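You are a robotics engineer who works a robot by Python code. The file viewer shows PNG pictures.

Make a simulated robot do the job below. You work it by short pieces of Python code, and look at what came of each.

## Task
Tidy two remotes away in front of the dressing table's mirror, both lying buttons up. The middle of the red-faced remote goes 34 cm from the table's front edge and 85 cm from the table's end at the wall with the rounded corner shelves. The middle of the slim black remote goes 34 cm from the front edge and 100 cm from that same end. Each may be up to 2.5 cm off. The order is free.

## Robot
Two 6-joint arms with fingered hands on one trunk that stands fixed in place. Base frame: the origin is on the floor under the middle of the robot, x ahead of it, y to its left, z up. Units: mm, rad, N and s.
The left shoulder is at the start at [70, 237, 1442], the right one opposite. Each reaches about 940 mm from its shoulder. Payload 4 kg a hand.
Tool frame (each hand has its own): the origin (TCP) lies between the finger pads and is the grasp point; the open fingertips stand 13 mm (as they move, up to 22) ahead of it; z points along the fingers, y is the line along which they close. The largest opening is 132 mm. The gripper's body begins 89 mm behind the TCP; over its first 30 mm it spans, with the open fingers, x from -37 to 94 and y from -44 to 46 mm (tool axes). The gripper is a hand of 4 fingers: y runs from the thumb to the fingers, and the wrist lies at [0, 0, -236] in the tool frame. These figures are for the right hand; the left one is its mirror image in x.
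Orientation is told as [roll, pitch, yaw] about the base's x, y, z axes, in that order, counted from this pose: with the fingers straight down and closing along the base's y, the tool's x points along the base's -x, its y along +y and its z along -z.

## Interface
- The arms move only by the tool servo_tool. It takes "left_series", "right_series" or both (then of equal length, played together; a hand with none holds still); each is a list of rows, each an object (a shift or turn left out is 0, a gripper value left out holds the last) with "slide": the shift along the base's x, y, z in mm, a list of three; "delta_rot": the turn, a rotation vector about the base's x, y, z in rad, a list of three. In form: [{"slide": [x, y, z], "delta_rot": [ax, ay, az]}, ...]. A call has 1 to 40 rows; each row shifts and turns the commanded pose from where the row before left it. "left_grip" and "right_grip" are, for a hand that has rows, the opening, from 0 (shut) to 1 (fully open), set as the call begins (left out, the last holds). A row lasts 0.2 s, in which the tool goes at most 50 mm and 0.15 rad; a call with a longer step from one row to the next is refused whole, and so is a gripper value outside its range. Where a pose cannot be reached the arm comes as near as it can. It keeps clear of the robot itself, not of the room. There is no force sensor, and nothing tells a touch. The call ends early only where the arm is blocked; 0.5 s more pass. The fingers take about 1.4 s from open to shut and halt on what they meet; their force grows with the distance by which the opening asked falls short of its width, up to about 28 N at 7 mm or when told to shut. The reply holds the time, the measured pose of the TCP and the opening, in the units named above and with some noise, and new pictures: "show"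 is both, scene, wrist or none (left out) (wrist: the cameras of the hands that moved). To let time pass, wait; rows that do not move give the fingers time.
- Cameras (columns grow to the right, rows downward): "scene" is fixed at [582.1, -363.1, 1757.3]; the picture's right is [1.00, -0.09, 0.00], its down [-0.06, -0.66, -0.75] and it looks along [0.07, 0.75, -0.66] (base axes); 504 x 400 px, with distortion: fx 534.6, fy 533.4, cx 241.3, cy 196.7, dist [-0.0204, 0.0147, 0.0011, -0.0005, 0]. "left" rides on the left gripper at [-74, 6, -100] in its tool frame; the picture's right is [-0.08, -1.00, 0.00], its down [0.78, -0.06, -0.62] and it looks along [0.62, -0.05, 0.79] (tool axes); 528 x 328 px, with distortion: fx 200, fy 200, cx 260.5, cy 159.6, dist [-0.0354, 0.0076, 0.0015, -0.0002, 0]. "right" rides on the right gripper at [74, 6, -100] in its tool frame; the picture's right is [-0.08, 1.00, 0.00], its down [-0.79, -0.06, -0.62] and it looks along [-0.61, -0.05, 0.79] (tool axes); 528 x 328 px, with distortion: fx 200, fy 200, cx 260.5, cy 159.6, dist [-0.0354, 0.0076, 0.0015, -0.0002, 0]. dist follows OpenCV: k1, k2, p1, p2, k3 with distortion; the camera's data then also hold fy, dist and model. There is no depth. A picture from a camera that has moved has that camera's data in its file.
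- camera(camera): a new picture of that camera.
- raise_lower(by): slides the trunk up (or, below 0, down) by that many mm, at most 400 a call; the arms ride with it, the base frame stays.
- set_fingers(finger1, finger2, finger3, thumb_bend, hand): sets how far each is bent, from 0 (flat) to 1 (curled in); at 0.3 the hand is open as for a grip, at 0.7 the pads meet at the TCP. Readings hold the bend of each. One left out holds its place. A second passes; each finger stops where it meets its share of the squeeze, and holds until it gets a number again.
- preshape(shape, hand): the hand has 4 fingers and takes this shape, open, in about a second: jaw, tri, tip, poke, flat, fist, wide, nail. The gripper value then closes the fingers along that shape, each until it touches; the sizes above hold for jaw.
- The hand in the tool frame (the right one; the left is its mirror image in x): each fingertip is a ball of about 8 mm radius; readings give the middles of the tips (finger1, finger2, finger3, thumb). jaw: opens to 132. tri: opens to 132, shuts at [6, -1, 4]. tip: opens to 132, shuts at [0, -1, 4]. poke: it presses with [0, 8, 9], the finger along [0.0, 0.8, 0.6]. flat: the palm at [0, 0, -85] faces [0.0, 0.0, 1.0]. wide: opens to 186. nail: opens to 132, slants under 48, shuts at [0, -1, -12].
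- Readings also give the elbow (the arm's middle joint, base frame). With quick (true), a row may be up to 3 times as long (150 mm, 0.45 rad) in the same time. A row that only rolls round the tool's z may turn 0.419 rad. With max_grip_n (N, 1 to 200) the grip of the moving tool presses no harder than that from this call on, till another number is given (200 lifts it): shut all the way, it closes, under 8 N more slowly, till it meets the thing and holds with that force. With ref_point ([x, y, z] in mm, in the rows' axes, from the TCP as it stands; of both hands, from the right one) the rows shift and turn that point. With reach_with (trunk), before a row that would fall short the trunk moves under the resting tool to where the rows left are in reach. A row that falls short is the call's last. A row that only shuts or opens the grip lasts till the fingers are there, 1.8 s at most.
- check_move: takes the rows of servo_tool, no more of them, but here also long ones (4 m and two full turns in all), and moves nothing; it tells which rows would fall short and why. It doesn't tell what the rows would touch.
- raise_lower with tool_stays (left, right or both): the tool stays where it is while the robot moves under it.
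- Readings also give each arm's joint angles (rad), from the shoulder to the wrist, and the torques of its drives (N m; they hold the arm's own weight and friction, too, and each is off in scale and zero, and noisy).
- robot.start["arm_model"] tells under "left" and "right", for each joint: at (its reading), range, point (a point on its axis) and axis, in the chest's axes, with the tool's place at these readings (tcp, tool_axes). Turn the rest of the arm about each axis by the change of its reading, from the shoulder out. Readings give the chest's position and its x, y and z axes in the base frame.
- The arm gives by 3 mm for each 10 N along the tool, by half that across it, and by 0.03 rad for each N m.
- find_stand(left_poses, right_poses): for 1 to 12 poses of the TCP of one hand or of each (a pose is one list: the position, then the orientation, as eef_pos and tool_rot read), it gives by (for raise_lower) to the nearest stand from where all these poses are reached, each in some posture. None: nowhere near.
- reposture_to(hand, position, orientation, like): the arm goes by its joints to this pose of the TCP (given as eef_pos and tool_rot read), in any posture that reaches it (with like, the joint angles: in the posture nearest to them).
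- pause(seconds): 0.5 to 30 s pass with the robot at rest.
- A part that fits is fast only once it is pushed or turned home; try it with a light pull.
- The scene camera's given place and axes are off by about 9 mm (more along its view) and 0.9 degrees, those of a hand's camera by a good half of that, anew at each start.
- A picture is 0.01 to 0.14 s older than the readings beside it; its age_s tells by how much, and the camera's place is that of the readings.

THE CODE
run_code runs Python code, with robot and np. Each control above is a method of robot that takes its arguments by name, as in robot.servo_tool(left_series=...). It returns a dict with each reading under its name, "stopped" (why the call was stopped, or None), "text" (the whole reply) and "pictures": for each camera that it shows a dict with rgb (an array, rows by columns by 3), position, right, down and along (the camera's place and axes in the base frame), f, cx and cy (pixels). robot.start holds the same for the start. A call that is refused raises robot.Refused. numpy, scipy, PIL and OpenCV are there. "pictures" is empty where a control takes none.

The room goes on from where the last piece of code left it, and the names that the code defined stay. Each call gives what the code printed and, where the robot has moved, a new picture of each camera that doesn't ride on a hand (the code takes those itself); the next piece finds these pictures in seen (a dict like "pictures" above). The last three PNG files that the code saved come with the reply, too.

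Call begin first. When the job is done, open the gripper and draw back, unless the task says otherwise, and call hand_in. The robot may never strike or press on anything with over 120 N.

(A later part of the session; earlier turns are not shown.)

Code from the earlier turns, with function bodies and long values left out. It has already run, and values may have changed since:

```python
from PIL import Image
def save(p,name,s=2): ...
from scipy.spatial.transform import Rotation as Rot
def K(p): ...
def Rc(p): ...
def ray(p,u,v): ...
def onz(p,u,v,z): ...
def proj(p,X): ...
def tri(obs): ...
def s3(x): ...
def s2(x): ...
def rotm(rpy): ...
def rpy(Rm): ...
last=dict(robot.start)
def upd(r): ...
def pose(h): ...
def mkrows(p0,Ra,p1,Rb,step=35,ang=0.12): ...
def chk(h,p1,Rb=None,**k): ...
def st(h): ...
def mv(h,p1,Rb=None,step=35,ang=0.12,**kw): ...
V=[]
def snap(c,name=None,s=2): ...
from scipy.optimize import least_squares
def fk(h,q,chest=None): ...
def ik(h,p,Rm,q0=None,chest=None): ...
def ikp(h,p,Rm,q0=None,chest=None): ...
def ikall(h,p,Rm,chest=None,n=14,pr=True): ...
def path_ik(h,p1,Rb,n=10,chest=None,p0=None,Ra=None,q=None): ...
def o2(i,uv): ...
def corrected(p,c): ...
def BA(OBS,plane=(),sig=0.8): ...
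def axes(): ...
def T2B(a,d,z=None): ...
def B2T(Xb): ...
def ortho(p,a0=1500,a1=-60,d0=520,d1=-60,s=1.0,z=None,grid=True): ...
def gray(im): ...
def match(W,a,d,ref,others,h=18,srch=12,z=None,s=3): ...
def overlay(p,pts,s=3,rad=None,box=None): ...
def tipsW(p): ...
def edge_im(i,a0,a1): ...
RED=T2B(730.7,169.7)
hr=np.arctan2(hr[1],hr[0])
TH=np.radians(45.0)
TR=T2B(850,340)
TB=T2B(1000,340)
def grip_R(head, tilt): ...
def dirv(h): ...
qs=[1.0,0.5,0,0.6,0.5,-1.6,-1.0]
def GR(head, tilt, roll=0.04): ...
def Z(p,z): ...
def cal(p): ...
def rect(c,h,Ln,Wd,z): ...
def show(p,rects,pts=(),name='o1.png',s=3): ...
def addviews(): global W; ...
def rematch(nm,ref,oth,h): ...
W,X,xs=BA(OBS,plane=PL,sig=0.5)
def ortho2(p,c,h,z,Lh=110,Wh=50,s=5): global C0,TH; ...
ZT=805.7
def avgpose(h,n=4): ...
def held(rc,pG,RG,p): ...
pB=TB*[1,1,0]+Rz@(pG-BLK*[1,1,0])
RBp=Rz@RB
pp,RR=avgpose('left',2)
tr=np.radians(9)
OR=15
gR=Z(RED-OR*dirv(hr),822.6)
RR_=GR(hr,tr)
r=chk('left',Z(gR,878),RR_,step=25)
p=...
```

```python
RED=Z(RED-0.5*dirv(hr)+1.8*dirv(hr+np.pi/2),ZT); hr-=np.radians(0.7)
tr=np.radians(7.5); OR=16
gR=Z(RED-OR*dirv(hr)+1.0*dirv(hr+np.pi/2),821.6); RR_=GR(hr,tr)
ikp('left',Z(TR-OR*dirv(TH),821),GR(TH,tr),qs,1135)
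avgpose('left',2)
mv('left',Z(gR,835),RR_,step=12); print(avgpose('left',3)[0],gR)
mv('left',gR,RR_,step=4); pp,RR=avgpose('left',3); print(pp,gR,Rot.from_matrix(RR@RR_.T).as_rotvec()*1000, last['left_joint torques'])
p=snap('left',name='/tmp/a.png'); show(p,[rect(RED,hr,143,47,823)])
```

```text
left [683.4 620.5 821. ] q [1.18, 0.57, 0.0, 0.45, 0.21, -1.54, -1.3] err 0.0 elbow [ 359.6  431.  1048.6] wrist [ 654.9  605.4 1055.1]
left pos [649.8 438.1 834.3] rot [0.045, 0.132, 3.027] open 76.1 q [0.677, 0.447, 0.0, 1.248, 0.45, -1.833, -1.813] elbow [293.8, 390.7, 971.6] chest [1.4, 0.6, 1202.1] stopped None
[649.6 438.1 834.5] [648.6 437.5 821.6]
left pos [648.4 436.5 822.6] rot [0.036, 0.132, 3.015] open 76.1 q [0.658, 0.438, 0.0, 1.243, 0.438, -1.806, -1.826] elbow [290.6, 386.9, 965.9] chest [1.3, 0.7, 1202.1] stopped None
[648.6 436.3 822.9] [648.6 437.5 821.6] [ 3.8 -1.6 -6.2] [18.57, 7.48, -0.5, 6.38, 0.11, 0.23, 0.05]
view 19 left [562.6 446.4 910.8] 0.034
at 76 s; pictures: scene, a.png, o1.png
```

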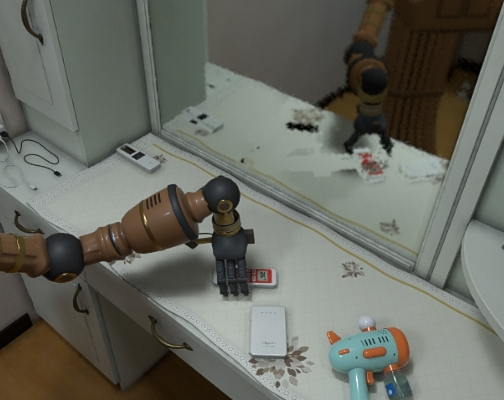

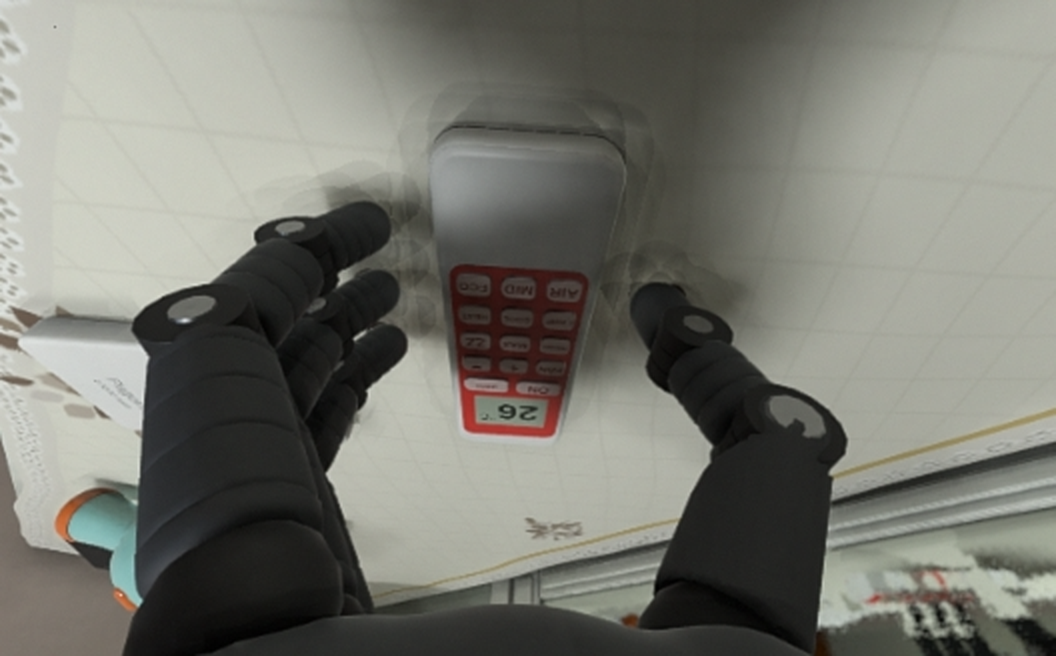

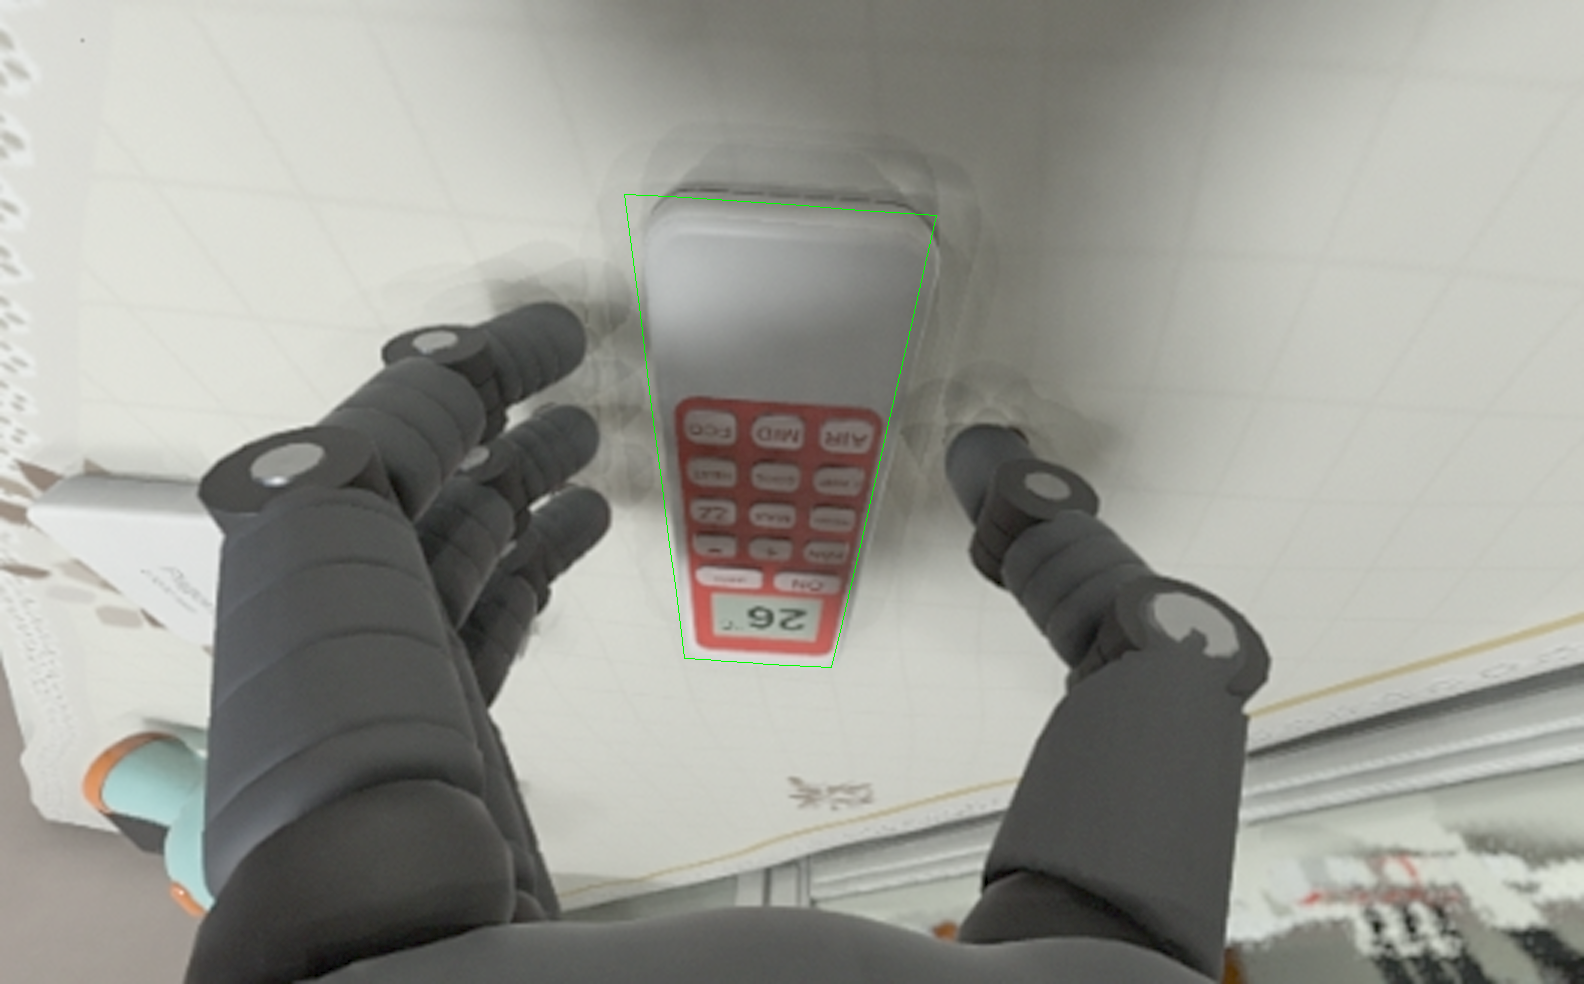

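```python
mv('left',gR-[0,0,0.3],RR_,step=2); pp,RR=avgpose('left',2); print(pp)
r=upd(robot.servo_tool(left_series=[{'slide':[0,0,0]}]*8,left_grip=0.0,max_grip_n=12)); st('left'); print(r['left_fingertips'],r['left_bend'])
pG,RG=avgpose('left',3); print(pG)
p=snap('left',name='/tmp/a.png'); show(p,[rect(RED,hr,143,47,823)])
```

```text
left pos [648.6 437.2 820.2] rot [0.036, 0.124, 3.024] open 76.2 q [0.663, 0.436, 0.0, 1.23, 0.433, -1.808, -1.822] elbow [298.8, 388.0, 967.2] chest [1.5, 0.5, 1202.1] stopped None
[648.9 437.4 820.6]
left pos [648.9 437.3 820.4] rot [0.037, 0.125, 3.02] open 45.3 q [0.663, 0.438, 0.0, 1.229, 0.433, -1.806, -1.824] elbow [295.4, 386.5, 964.6] chest [1.4, 0.6, 1202.0] stopped None
[[-23.3, 31.1, 5.6], [0.0, 30.9, 5.1], [22.8, 31.4, 5.5], [-0.3, -31.7, 3.3]] [0.56, 0.56, 0.56, 0.56]
[648.9 437.4 820.4]
view 20 left [563.9 446.6 910.7] 0.024
at 81 s; pictures: scene, a.png, o1.png
```

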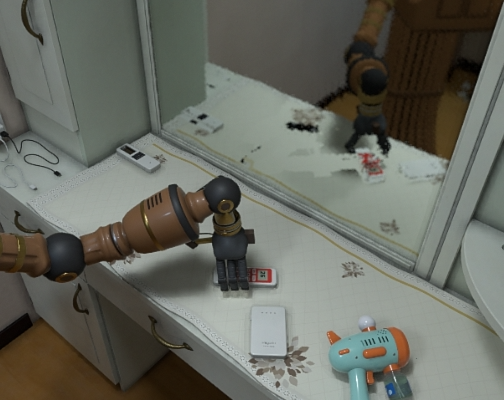

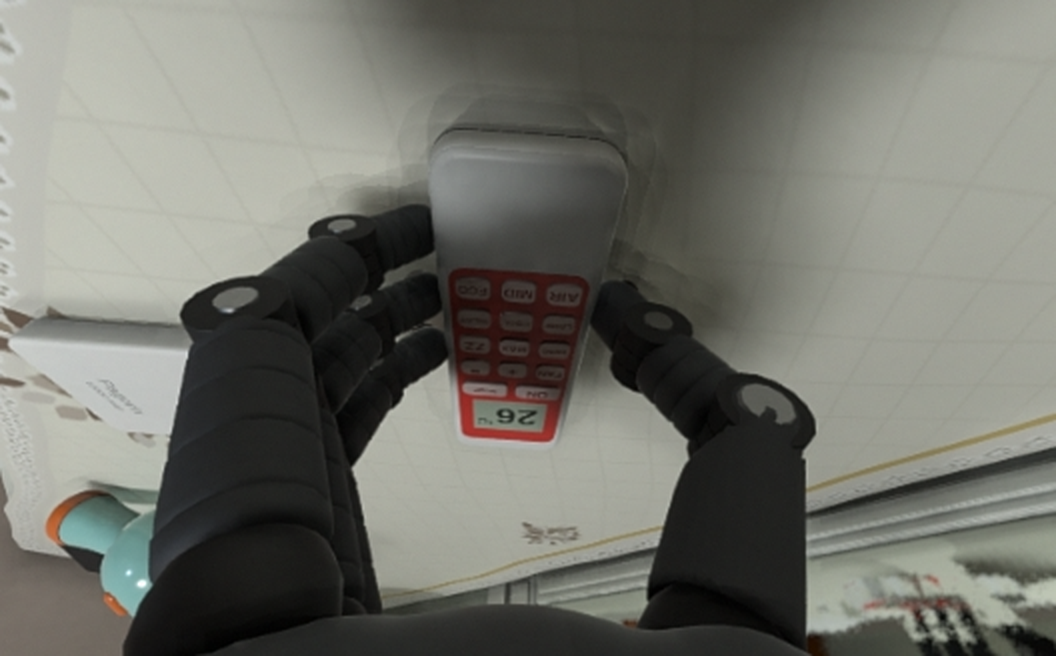

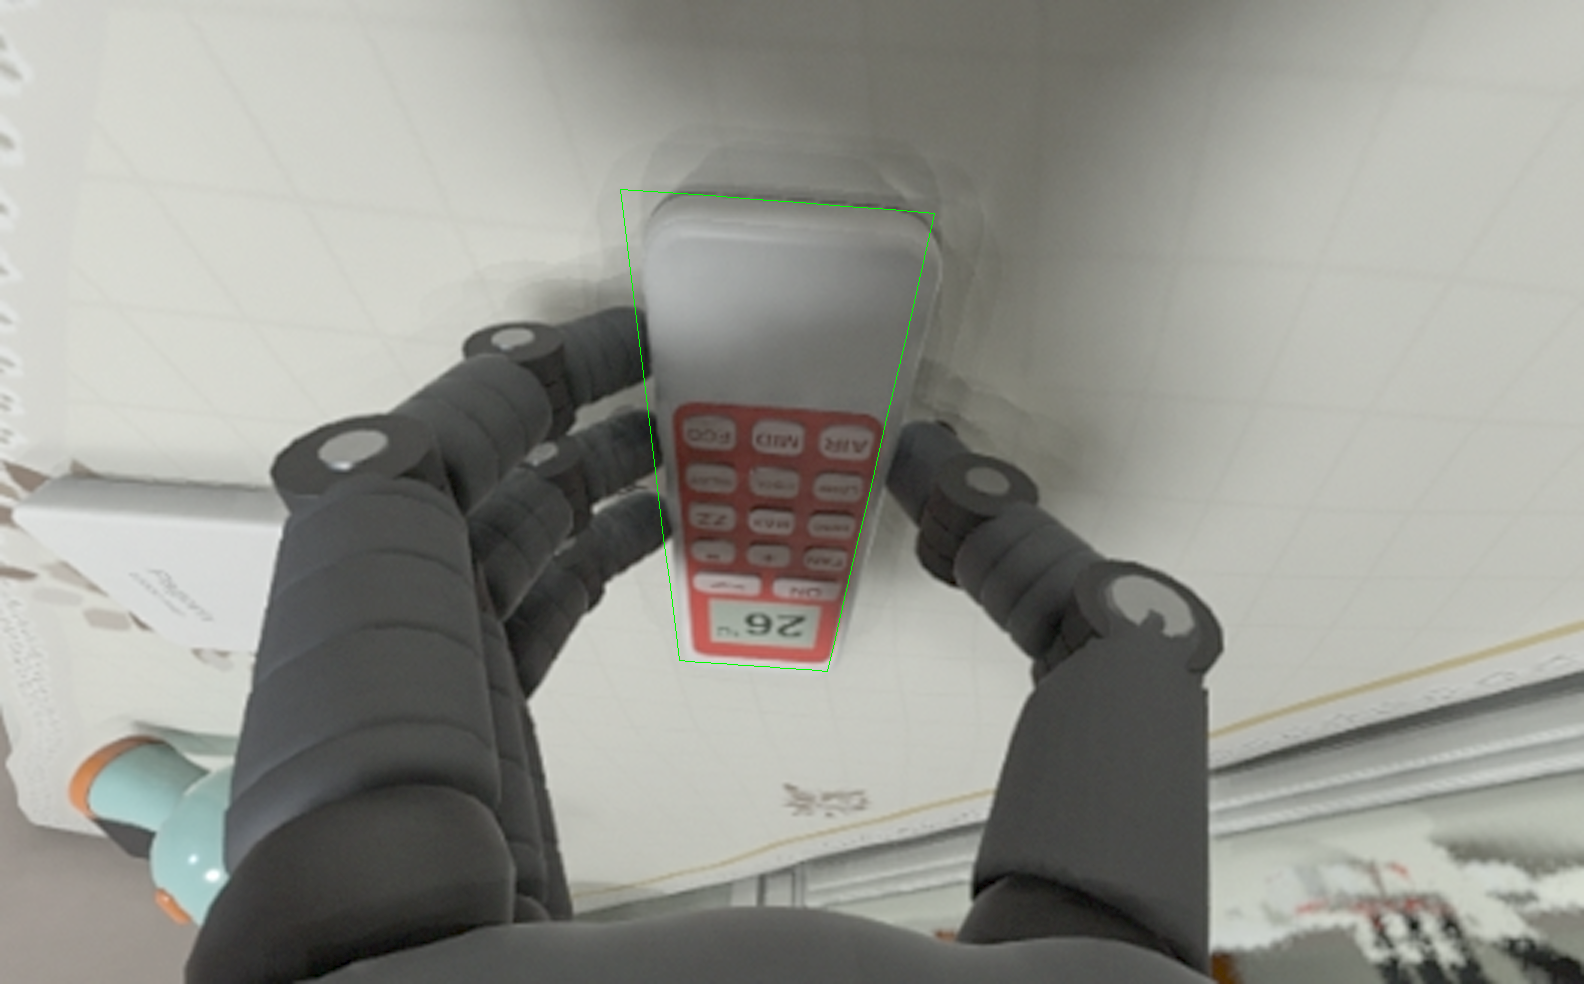

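```python
mv('left',pG+[0,0,13],RG,step=4); robot.pause(seconds=0.5)
p=snap('left',name='/tmp/a.png'); show(p,[held(rect(RED,hr,143,47,823),pG,RG,p)])
```

```text
left pos [649.9 437.1 833.7] rot [0.037, 0.126, 3.022] open 45.6 q [0.675, 0.442, 0.0, 1.246, 0.436, -1.834, -1.817] elbow [297.9, 393.8, 967.4] chest [1.5, 0.6, 1202.1] stopped None
view 21 left [564.  445.4 922.9] 0.035
at 82 s; pictures: scene, a.png, o1.png
```

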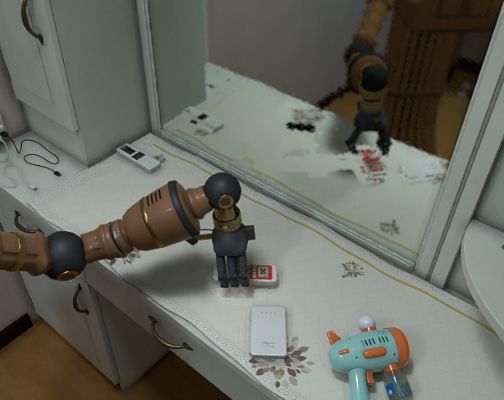

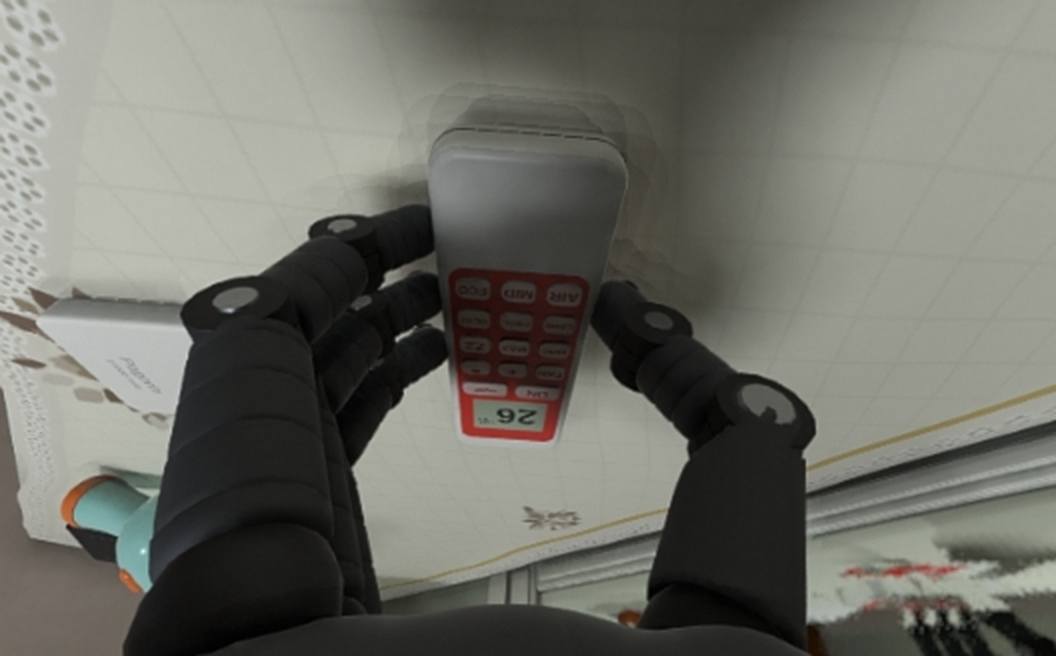

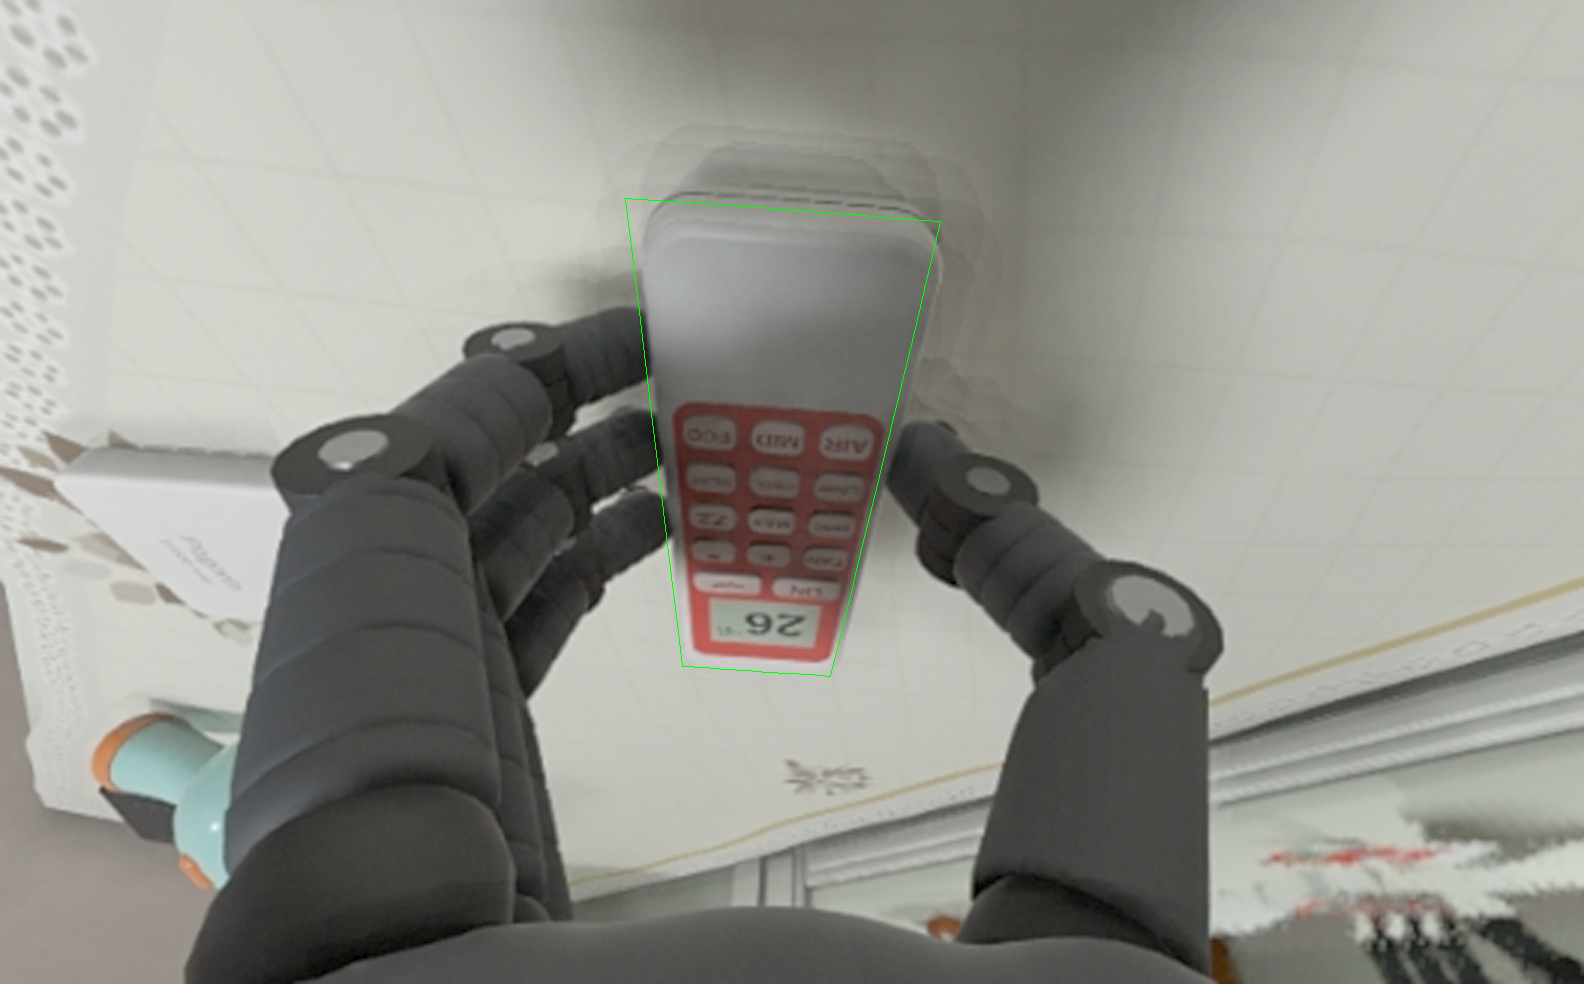

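```python
Rz=Rot.from_euler('z',TH-hr).as_matrix()
pR=TR*[1,1,0]+Rz@(pG-RED*[1,1,0]); RRp=Rz@RG; print(pR)
mv('left',Z(pG,862),RG,step=12)
mid=Z(pR-70*dirv(TH),862)
r=chk('left',mid,RRp,step=20,ang=0.08)
if 'every row' in r['text']:
    mv('left',mid,RRp,step=20,ang=0.08)
    r=upd(robot.raise_lower(by=-75,tool_stays='left')); st('left')
    r=chk('left',pR,RRp,step=12)
    if 'every row' in r['text']:
        mv('left',Z(pR,845),RRp,step=12); pp,RR=avgpose('left',2); print(pp,pR)
        mv('left',Z(pR,827),RRp,step=6); pp,RR=avgpose('left',3); print(pp,pR,Rot.from_matrix(RR@RRp.T).as_rotvec()*1000,last['left_joint torques'])
p=snap('left',name='/tmp/a.png'); show(p,[rect(TR,TH,143,47,823),rect(TB,TH,160,35,822.5)],[T2B(a,455) for a in range(600,1300,50)])
```

```text
[683.  621.4 820.4]
left pos [647.3 437.5 860.6] rot [0.037, 0.126, 3.022] open 43.6 q [0.702, 0.454, 0.0, 1.285, 0.449, -1.895, -1.805] elbow [303.5, 390.0, 979.9] chest [1.5, 0.6, 1202.0] stopped None
every row is in reach
left fingertips at the last pose, as now bent (base frame): [[640.0, 534.0, 855.0], [657.0, 550.0, 857.0], [667.0, 571.0, 862.0], [612.0, 594.0, 858.0]]
left pos [632.7 571.1 862.1] rot [0.039, 0.131, -2.363] open 44.3 q [0.752, 0.625, 0.0, 1.084, 0.442, -1.77, -1.098] elbow [290.6, 445.6, 1010.7] chest [1.3, 0.8, 1202.0] stopped None
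left pos [633.9 571.2 863.7] rot [0.039, 0.128, -2.364] open 44.3 q [0.857, 0.646, 0.0, 1.131, 0.433, -1.92, -1.1] elbow [306.4, 450.0, 963.5] chest [-0.3, 0.0, 1128.5] stopped None
every row is in reach
left fingertips at the last pose, as now bent (base frame): [[689.0, 584.0, 812.0], [706.0, 600.0, 815.0], [716.0, 621.0, 819.0], [661.0, 644.0, 815.0]]
left pos [681.5 622.3 844.9] rot [0.04, 0.125, -2.356] open 44.4 q [1.201, 0.583, 0.0, 0.49, 0.208, -1.613, -1.302] elbow [359.9, 431.8, 1050.3] chest [-0.5, -0.3, 1128.5] stopped None
[681.6 622.6 844.7] [683.  621.4 820.4]
left pos [683.4 620.9 830.9] rot [0.042, 0.128, -2.353] open 42.0 q [1.194, 0.578, 0.0, 0.461, 0.211, -1.574, -1.302] elbow [360.7, 433.8, 1046.1] chest [-0.9, -0.8, 1128.6] stopped None
[683.5 620.9 830.8] [683.  621.4 820.4] [-2.8 -5.6  4.2] [18.41, 3.13, -0.19, 4.43, 0.26, -0.05, 0.02]
view 22 left [623.  559.8 920.2] 0.045
at 93 s; pictures: scene, a.png, o1.png
```

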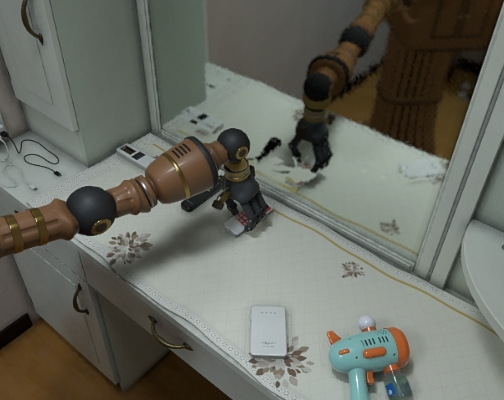

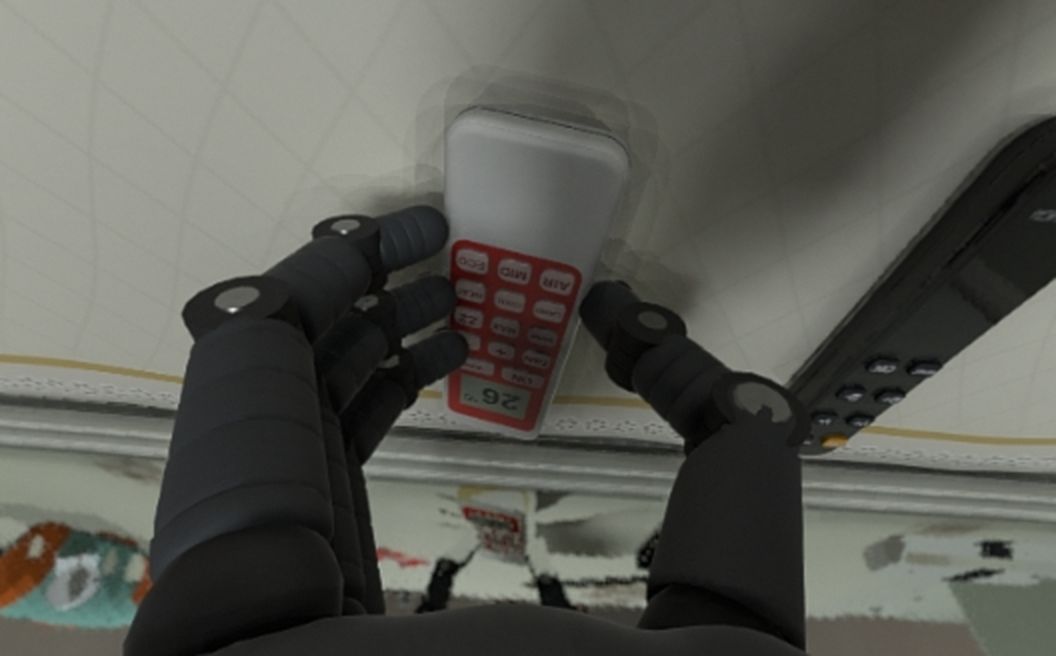

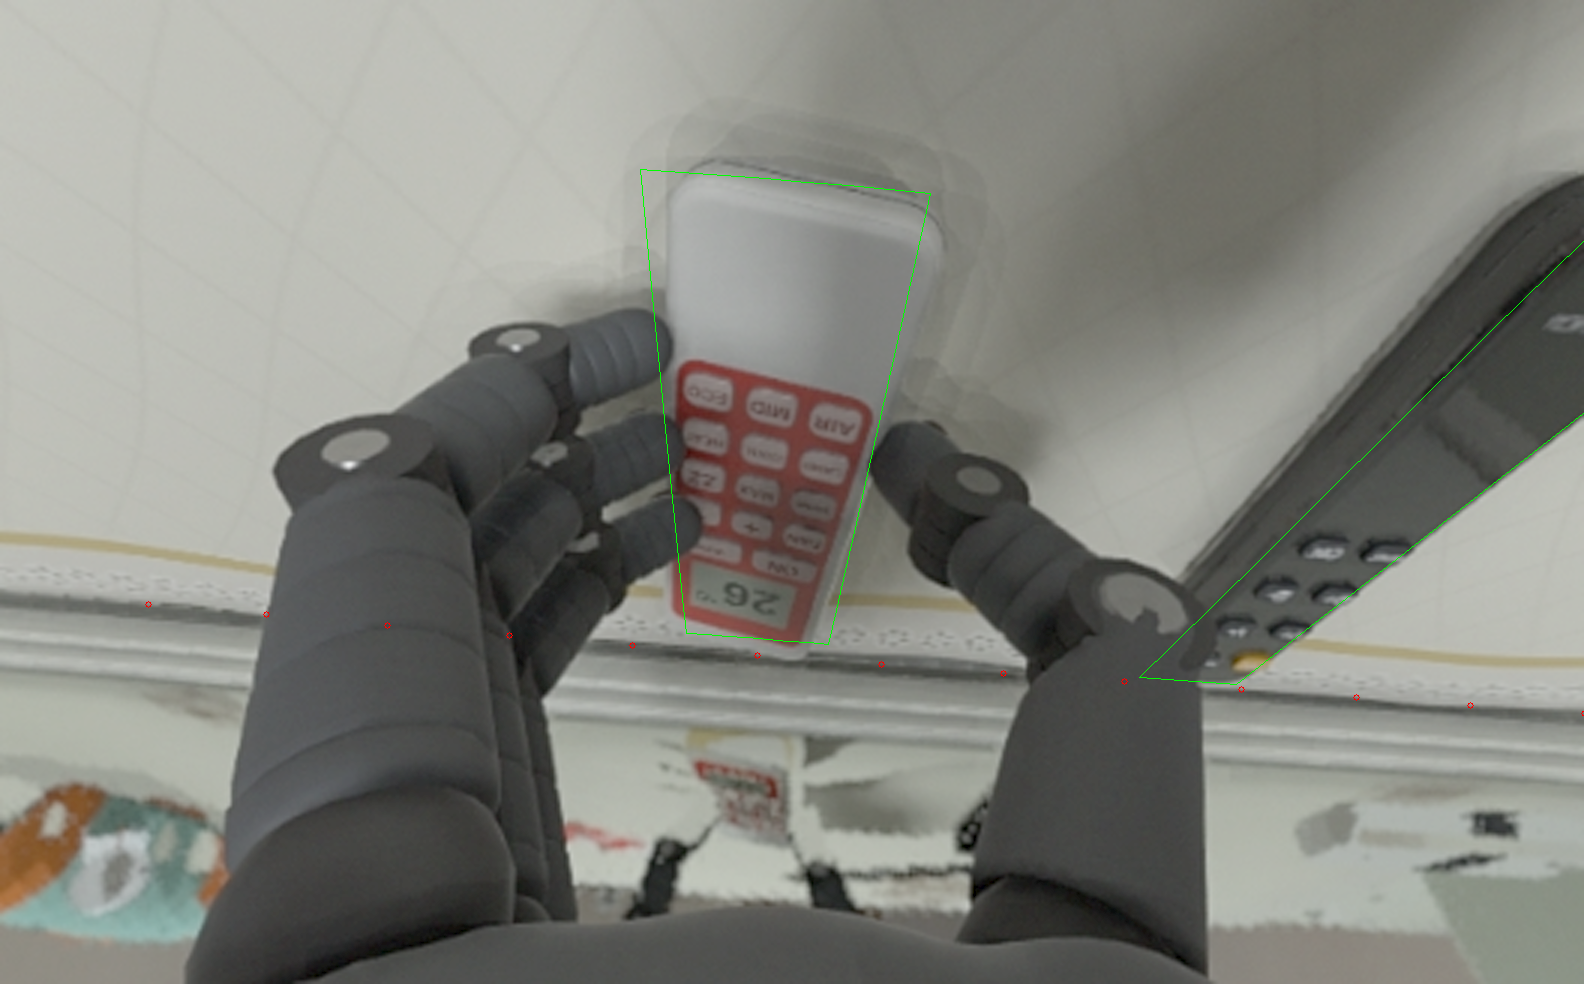

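```python
tipsnow=np.array(last['left_fingertips']); print(tipsnow,last['left_bend'])
def o2r(x,y): return [(550-x)/5+0.5, (y-175)/5-2.3, 0]   # remote frame: x toward the display, y toward its left (thumb side), z up
mod=np.array([o2r(692,122),o2r(692,189),o2r(691,256),o2r(630,121),o2r(629,188),o2r(628,255),o2r(567,121),o2r(565,188),o2r(565,255),o2r(503,187),o2r(502,254),o2r(438,237),o2r(401,110),o2r(399,261),o2r(286,259),o2r(288,108)])
mod[:12,2]=1.0
px=np.array([(709,391),(772,406),(836,421),(705,438),(764,452),(824,466),(702,478),(757,492),(813,505),(751,525),(804,538),(784,565),(696,565),(796,586),(787,628),(690,605)],float)
def fitpose(p,mod,px,c0,h0):
    q=cal(p)
    def f(x): return (proj(q,(Rot.from_euler('xyz',x[3:]).as_matrix()@mod.T).T+x[:3])-s3(px)).ravel()
    s=least_squares(f,np.r_[c0,0,0,h0]); print('centre of face',s.x[:3],B2T(s.x[:3]),'roll,pitch,yaw',np.degrees(s.x[3:]),'rms',np.sqrt(np.mean(s.fun**2)))
    return s.x[:3],Rot.from_euler('xyz',s.x[3:]).as_matrix()
c,Rr=fitpose(V[22],mod,px,Z(TR,825),TH)
for t in tipsnow: print('tip in remote frame',Rr.T@(V[22]['tcp']+V[22]['Rt']@t-c))
for sx in(70,-70):
    for sy in(22,-22): print(sx,sy,c+Rr@[sx,sy,-18])
r=upd(robot.servo_tool(left_series=[{'slide':[0,0,1.5]}]*2)); st('left'); print(last['left_joint torques'])
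```

```text
[[-22.9  28.8   4.6]
 [  0.   27.8   4.4]
 [ 22.7  24.4   4.5]
 [ -0.1 -30.7   3.2]] [0.57, 0.58, 0.61, 0.57]
centre of face [696.2 630.4 826. ] [847.9 340. ] roll,pitch,yaw [ 7.6 -1.4 41.2] rms 0.49940263584820466
tip in remote frame [-36.  -29.    3.3]
tip in remote frame [-13.4 -26.2   5.5]
tip in remote frame [  8.9 -21.    6.9]
tip in remote frame [-17.4  31.5  -3.4]
70 22 [733.1 694.9 812.8]
70 -22 [762.  662.2 807. ]
-70 22 [627.9 602.7 809.3]
-70 -22 [656.8 570.  803.5]
left pos [684.6 620.6 831.6] rot [0.043, 0.125, -2.354] open 41.8 q [1.206, 0.576, 0.0, 0.443, 0.206, -1.573, -1.306] elbow [359.1, 432.4, 1049.5] chest [-0.4, -0.3, 1128.5] stopped None
[19.43, 3.71, 0.08, 5.69, 0.1, 0.27, -0.06]
at 94 s; pictures: scene
```

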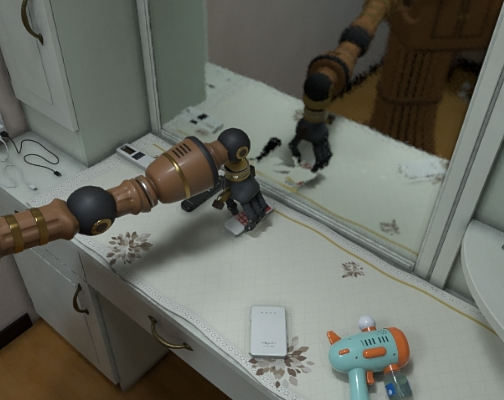

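```python
for g in (0.36,0.42,0.56):
    r=upd(robot.servo_tool(left_series=[{'slide':[0,0,0]}]*3,left_grip=g)); print(r['left_opening'],r['left_eef_pos'],r['left_joint torques'])
pp,RR=pose('left')
if last['left_opening']>65:
    mv('left',Z(pp,855),RRp,step=8); mv('left',Z(pR-25*dirv(TH),890),RRp,step=20); robot.pause(seconds=0.5)
p=snap('left',name='/tmp/a.png'); show(p,[rect(TR,TH,143,47,823),rect(TB,TH,160,35,822.5)])
```

```text
47.0 [684.7, 621.3, 830.5] [19.75, 4.03, -0.01, 5.9, 0.14, 0.22, 0.02]
55.6 [684.0, 620.3, 828.9] [22.32, 4.74, -0.07, 6.72, -0.03, 0.23, 0.07]
73.0 [684.0, 620.3, 829.2] [21.68, 4.86, 0.37, 6.91, -0.02, 0.27, 0.01]
left pos [683.8 620.2 855.4] rot [0.037, 0.125, -2.357] open 73.0 q [1.222, 0.579, 0.0, 0.489, 0.195, -1.63, -1.302] elbow [364.3, 433.0, 1054.5] chest [-0.5, -0.6, 1128.8] stopped None
left pos [663.9 604.6 889.8] rot [0.038, 0.125, -2.356] open 73.0 q [1.091, 0.609, 0.0, 0.813, 0.283, -1.834, -1.23] elbow [346.3, 443.5, 1021.4] chest [-0.7, -0.5, 1128.8] stopped None
view 23 left [605.9 542.9 980.4] 0.046
at 100 s; pictures: scene, a.png, o1.png
```

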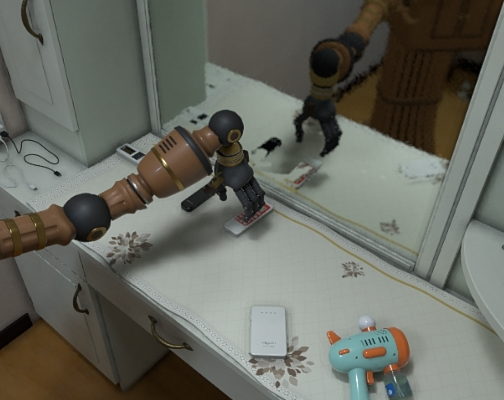

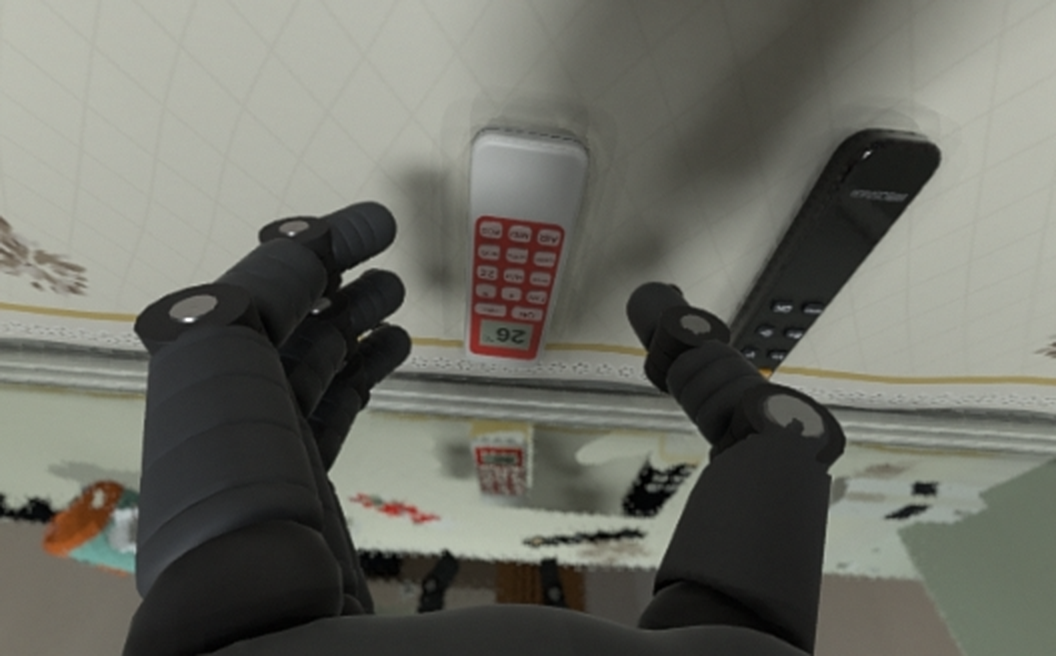

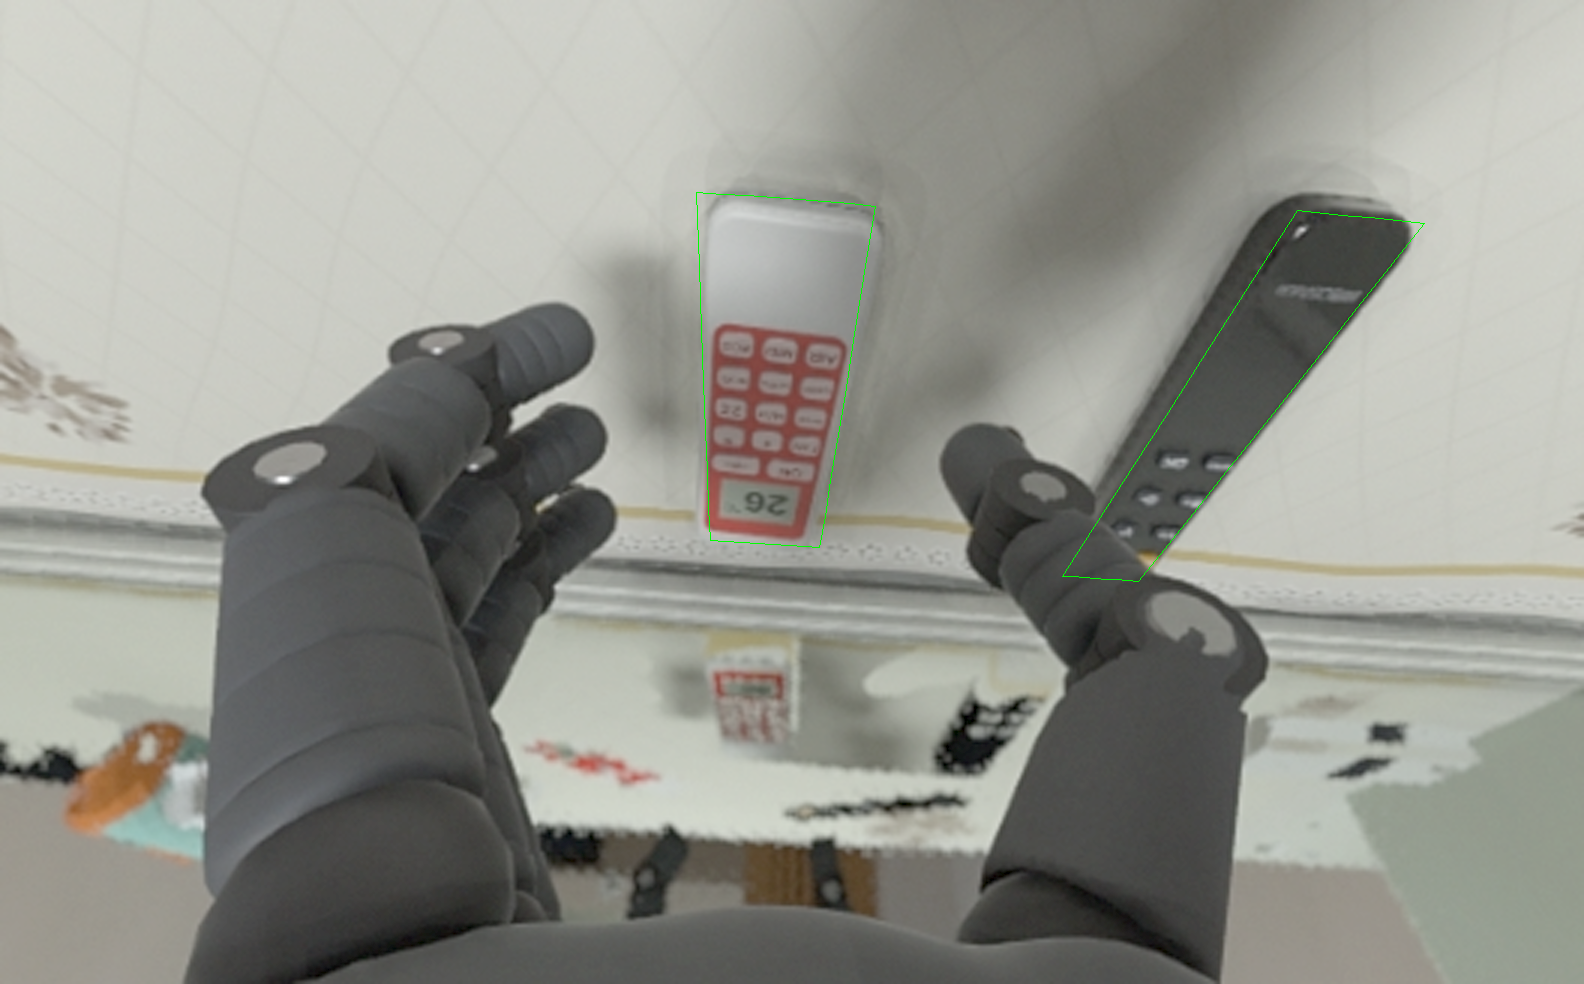

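```python
r=upd(robot.raise_lower(by=150)); st('left')
tgt=[560,540,1000]; Rb=grip_R(TH,np.radians(8))
r=chk('left',tgt,Rb)
if 'every row' in r['text']: mv('left',tgt,Rb,left_grip=1.0)
robot.pause(seconds=0.5); snap('left',name='/tmp/a.png'); iL=len(V)-1
r=upd(robot.raise_lower(by=150)); st('left'); st('right')
tgt=[345,490,1010]; Rb=rotm([0,0,-2.36])
r=chk('left',tgt,Rb)
if 'every row' in r['text']: mv('left',tgt,Rb)
robot.pause(seconds=1); snap('left',name='/tmp/a.png'); snap('scene',name='o2.png',s=3); addviews()
Image.fromarray(np.vstack([ortho(W[i],1150,-30,480,-30,1.2,z=z) for i,z in ((len(V)-1,823),(0,823))])).save('o1.png')
Image.fromarray(np.vstack([ortho(W[i],1100,750,460,220,2.5,z=823) for i in (len(V)-1,iL)])).save('o3.png')
```

```text
left pos [ 664.7  605.1 1037.9] rot [0.037, 0.122, -2.357] open 73.0 q [1.098, 0.609, 0.0, 0.805, 0.279, -1.834, -1.232] elbow [344.0, 442.8, 1173.6] chest [1.1, 0.3, 1275.9] stopped None
every row is in reach
left fingertips at the last pose, as now bent (base frame): [[576.0, 491.0, 993.0], [592.0, 507.0, 996.0], [608.0, 523.0, 999.0], [528.0, 572.0, 997.0]]
left pos [ 559.4  538.5 1001. ] rot [0.002, 0.142, -2.361] open 132.0 q [0.562, 0.78, 0.0, 1.548, 0.663, -2.009, -0.857] elbow [233.9, 488.4, 1074.7] chest [1.2, -0.1, 1275.9] stopped None
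view 24 left [ 502.8  473.6 1090.1] 0.026
left pos [ 560.3  540.2 1149.8] rot [0.004, 0.14, -2.361] open 132.0 q [0.564, 0.778, 0.0, 1.545, 0.663, -2.011, -0.859] elbow [233.7, 488.0, 1228.3] chest [0.9, 0.3, 1426.3] stopped None
right pos [ 649.4 -237.3 1015.2] rot [0.005, 0.009, 0.007] open 132.0 q [0.677, 0.002, 0.0, 1.236, 0.007, -1.92, -1.574] elbow [318.2, -234.1, 1167.1] chest [0.9, 0.3, 1426.3] stopped None
left hand would fall short: row 6, 7, 8 (row 6: the arm can't take that pose from this posture; short by 10.0 mm and 0.0 rad; the last pose is in reach with the trunk moved by -450.0 mm; with reach_with the robot looks for a place from which the rows are in reach)
left fingertips at the last pose, as now bent (base frame): [[381.0, 420.0, 1006.0], [397.0, 436.0, 1005.0], [414.0, 453.0, 1006.0], [291.0, 543.0, 1007.0]]
view 25 left [ 502.4  474.6 1240.1] 0.045
view 26 scene [ 582.1 -363.1 1757.3] 0.056
at 108 s; pictures: scene, o2.png, o1.png, o3.png
```

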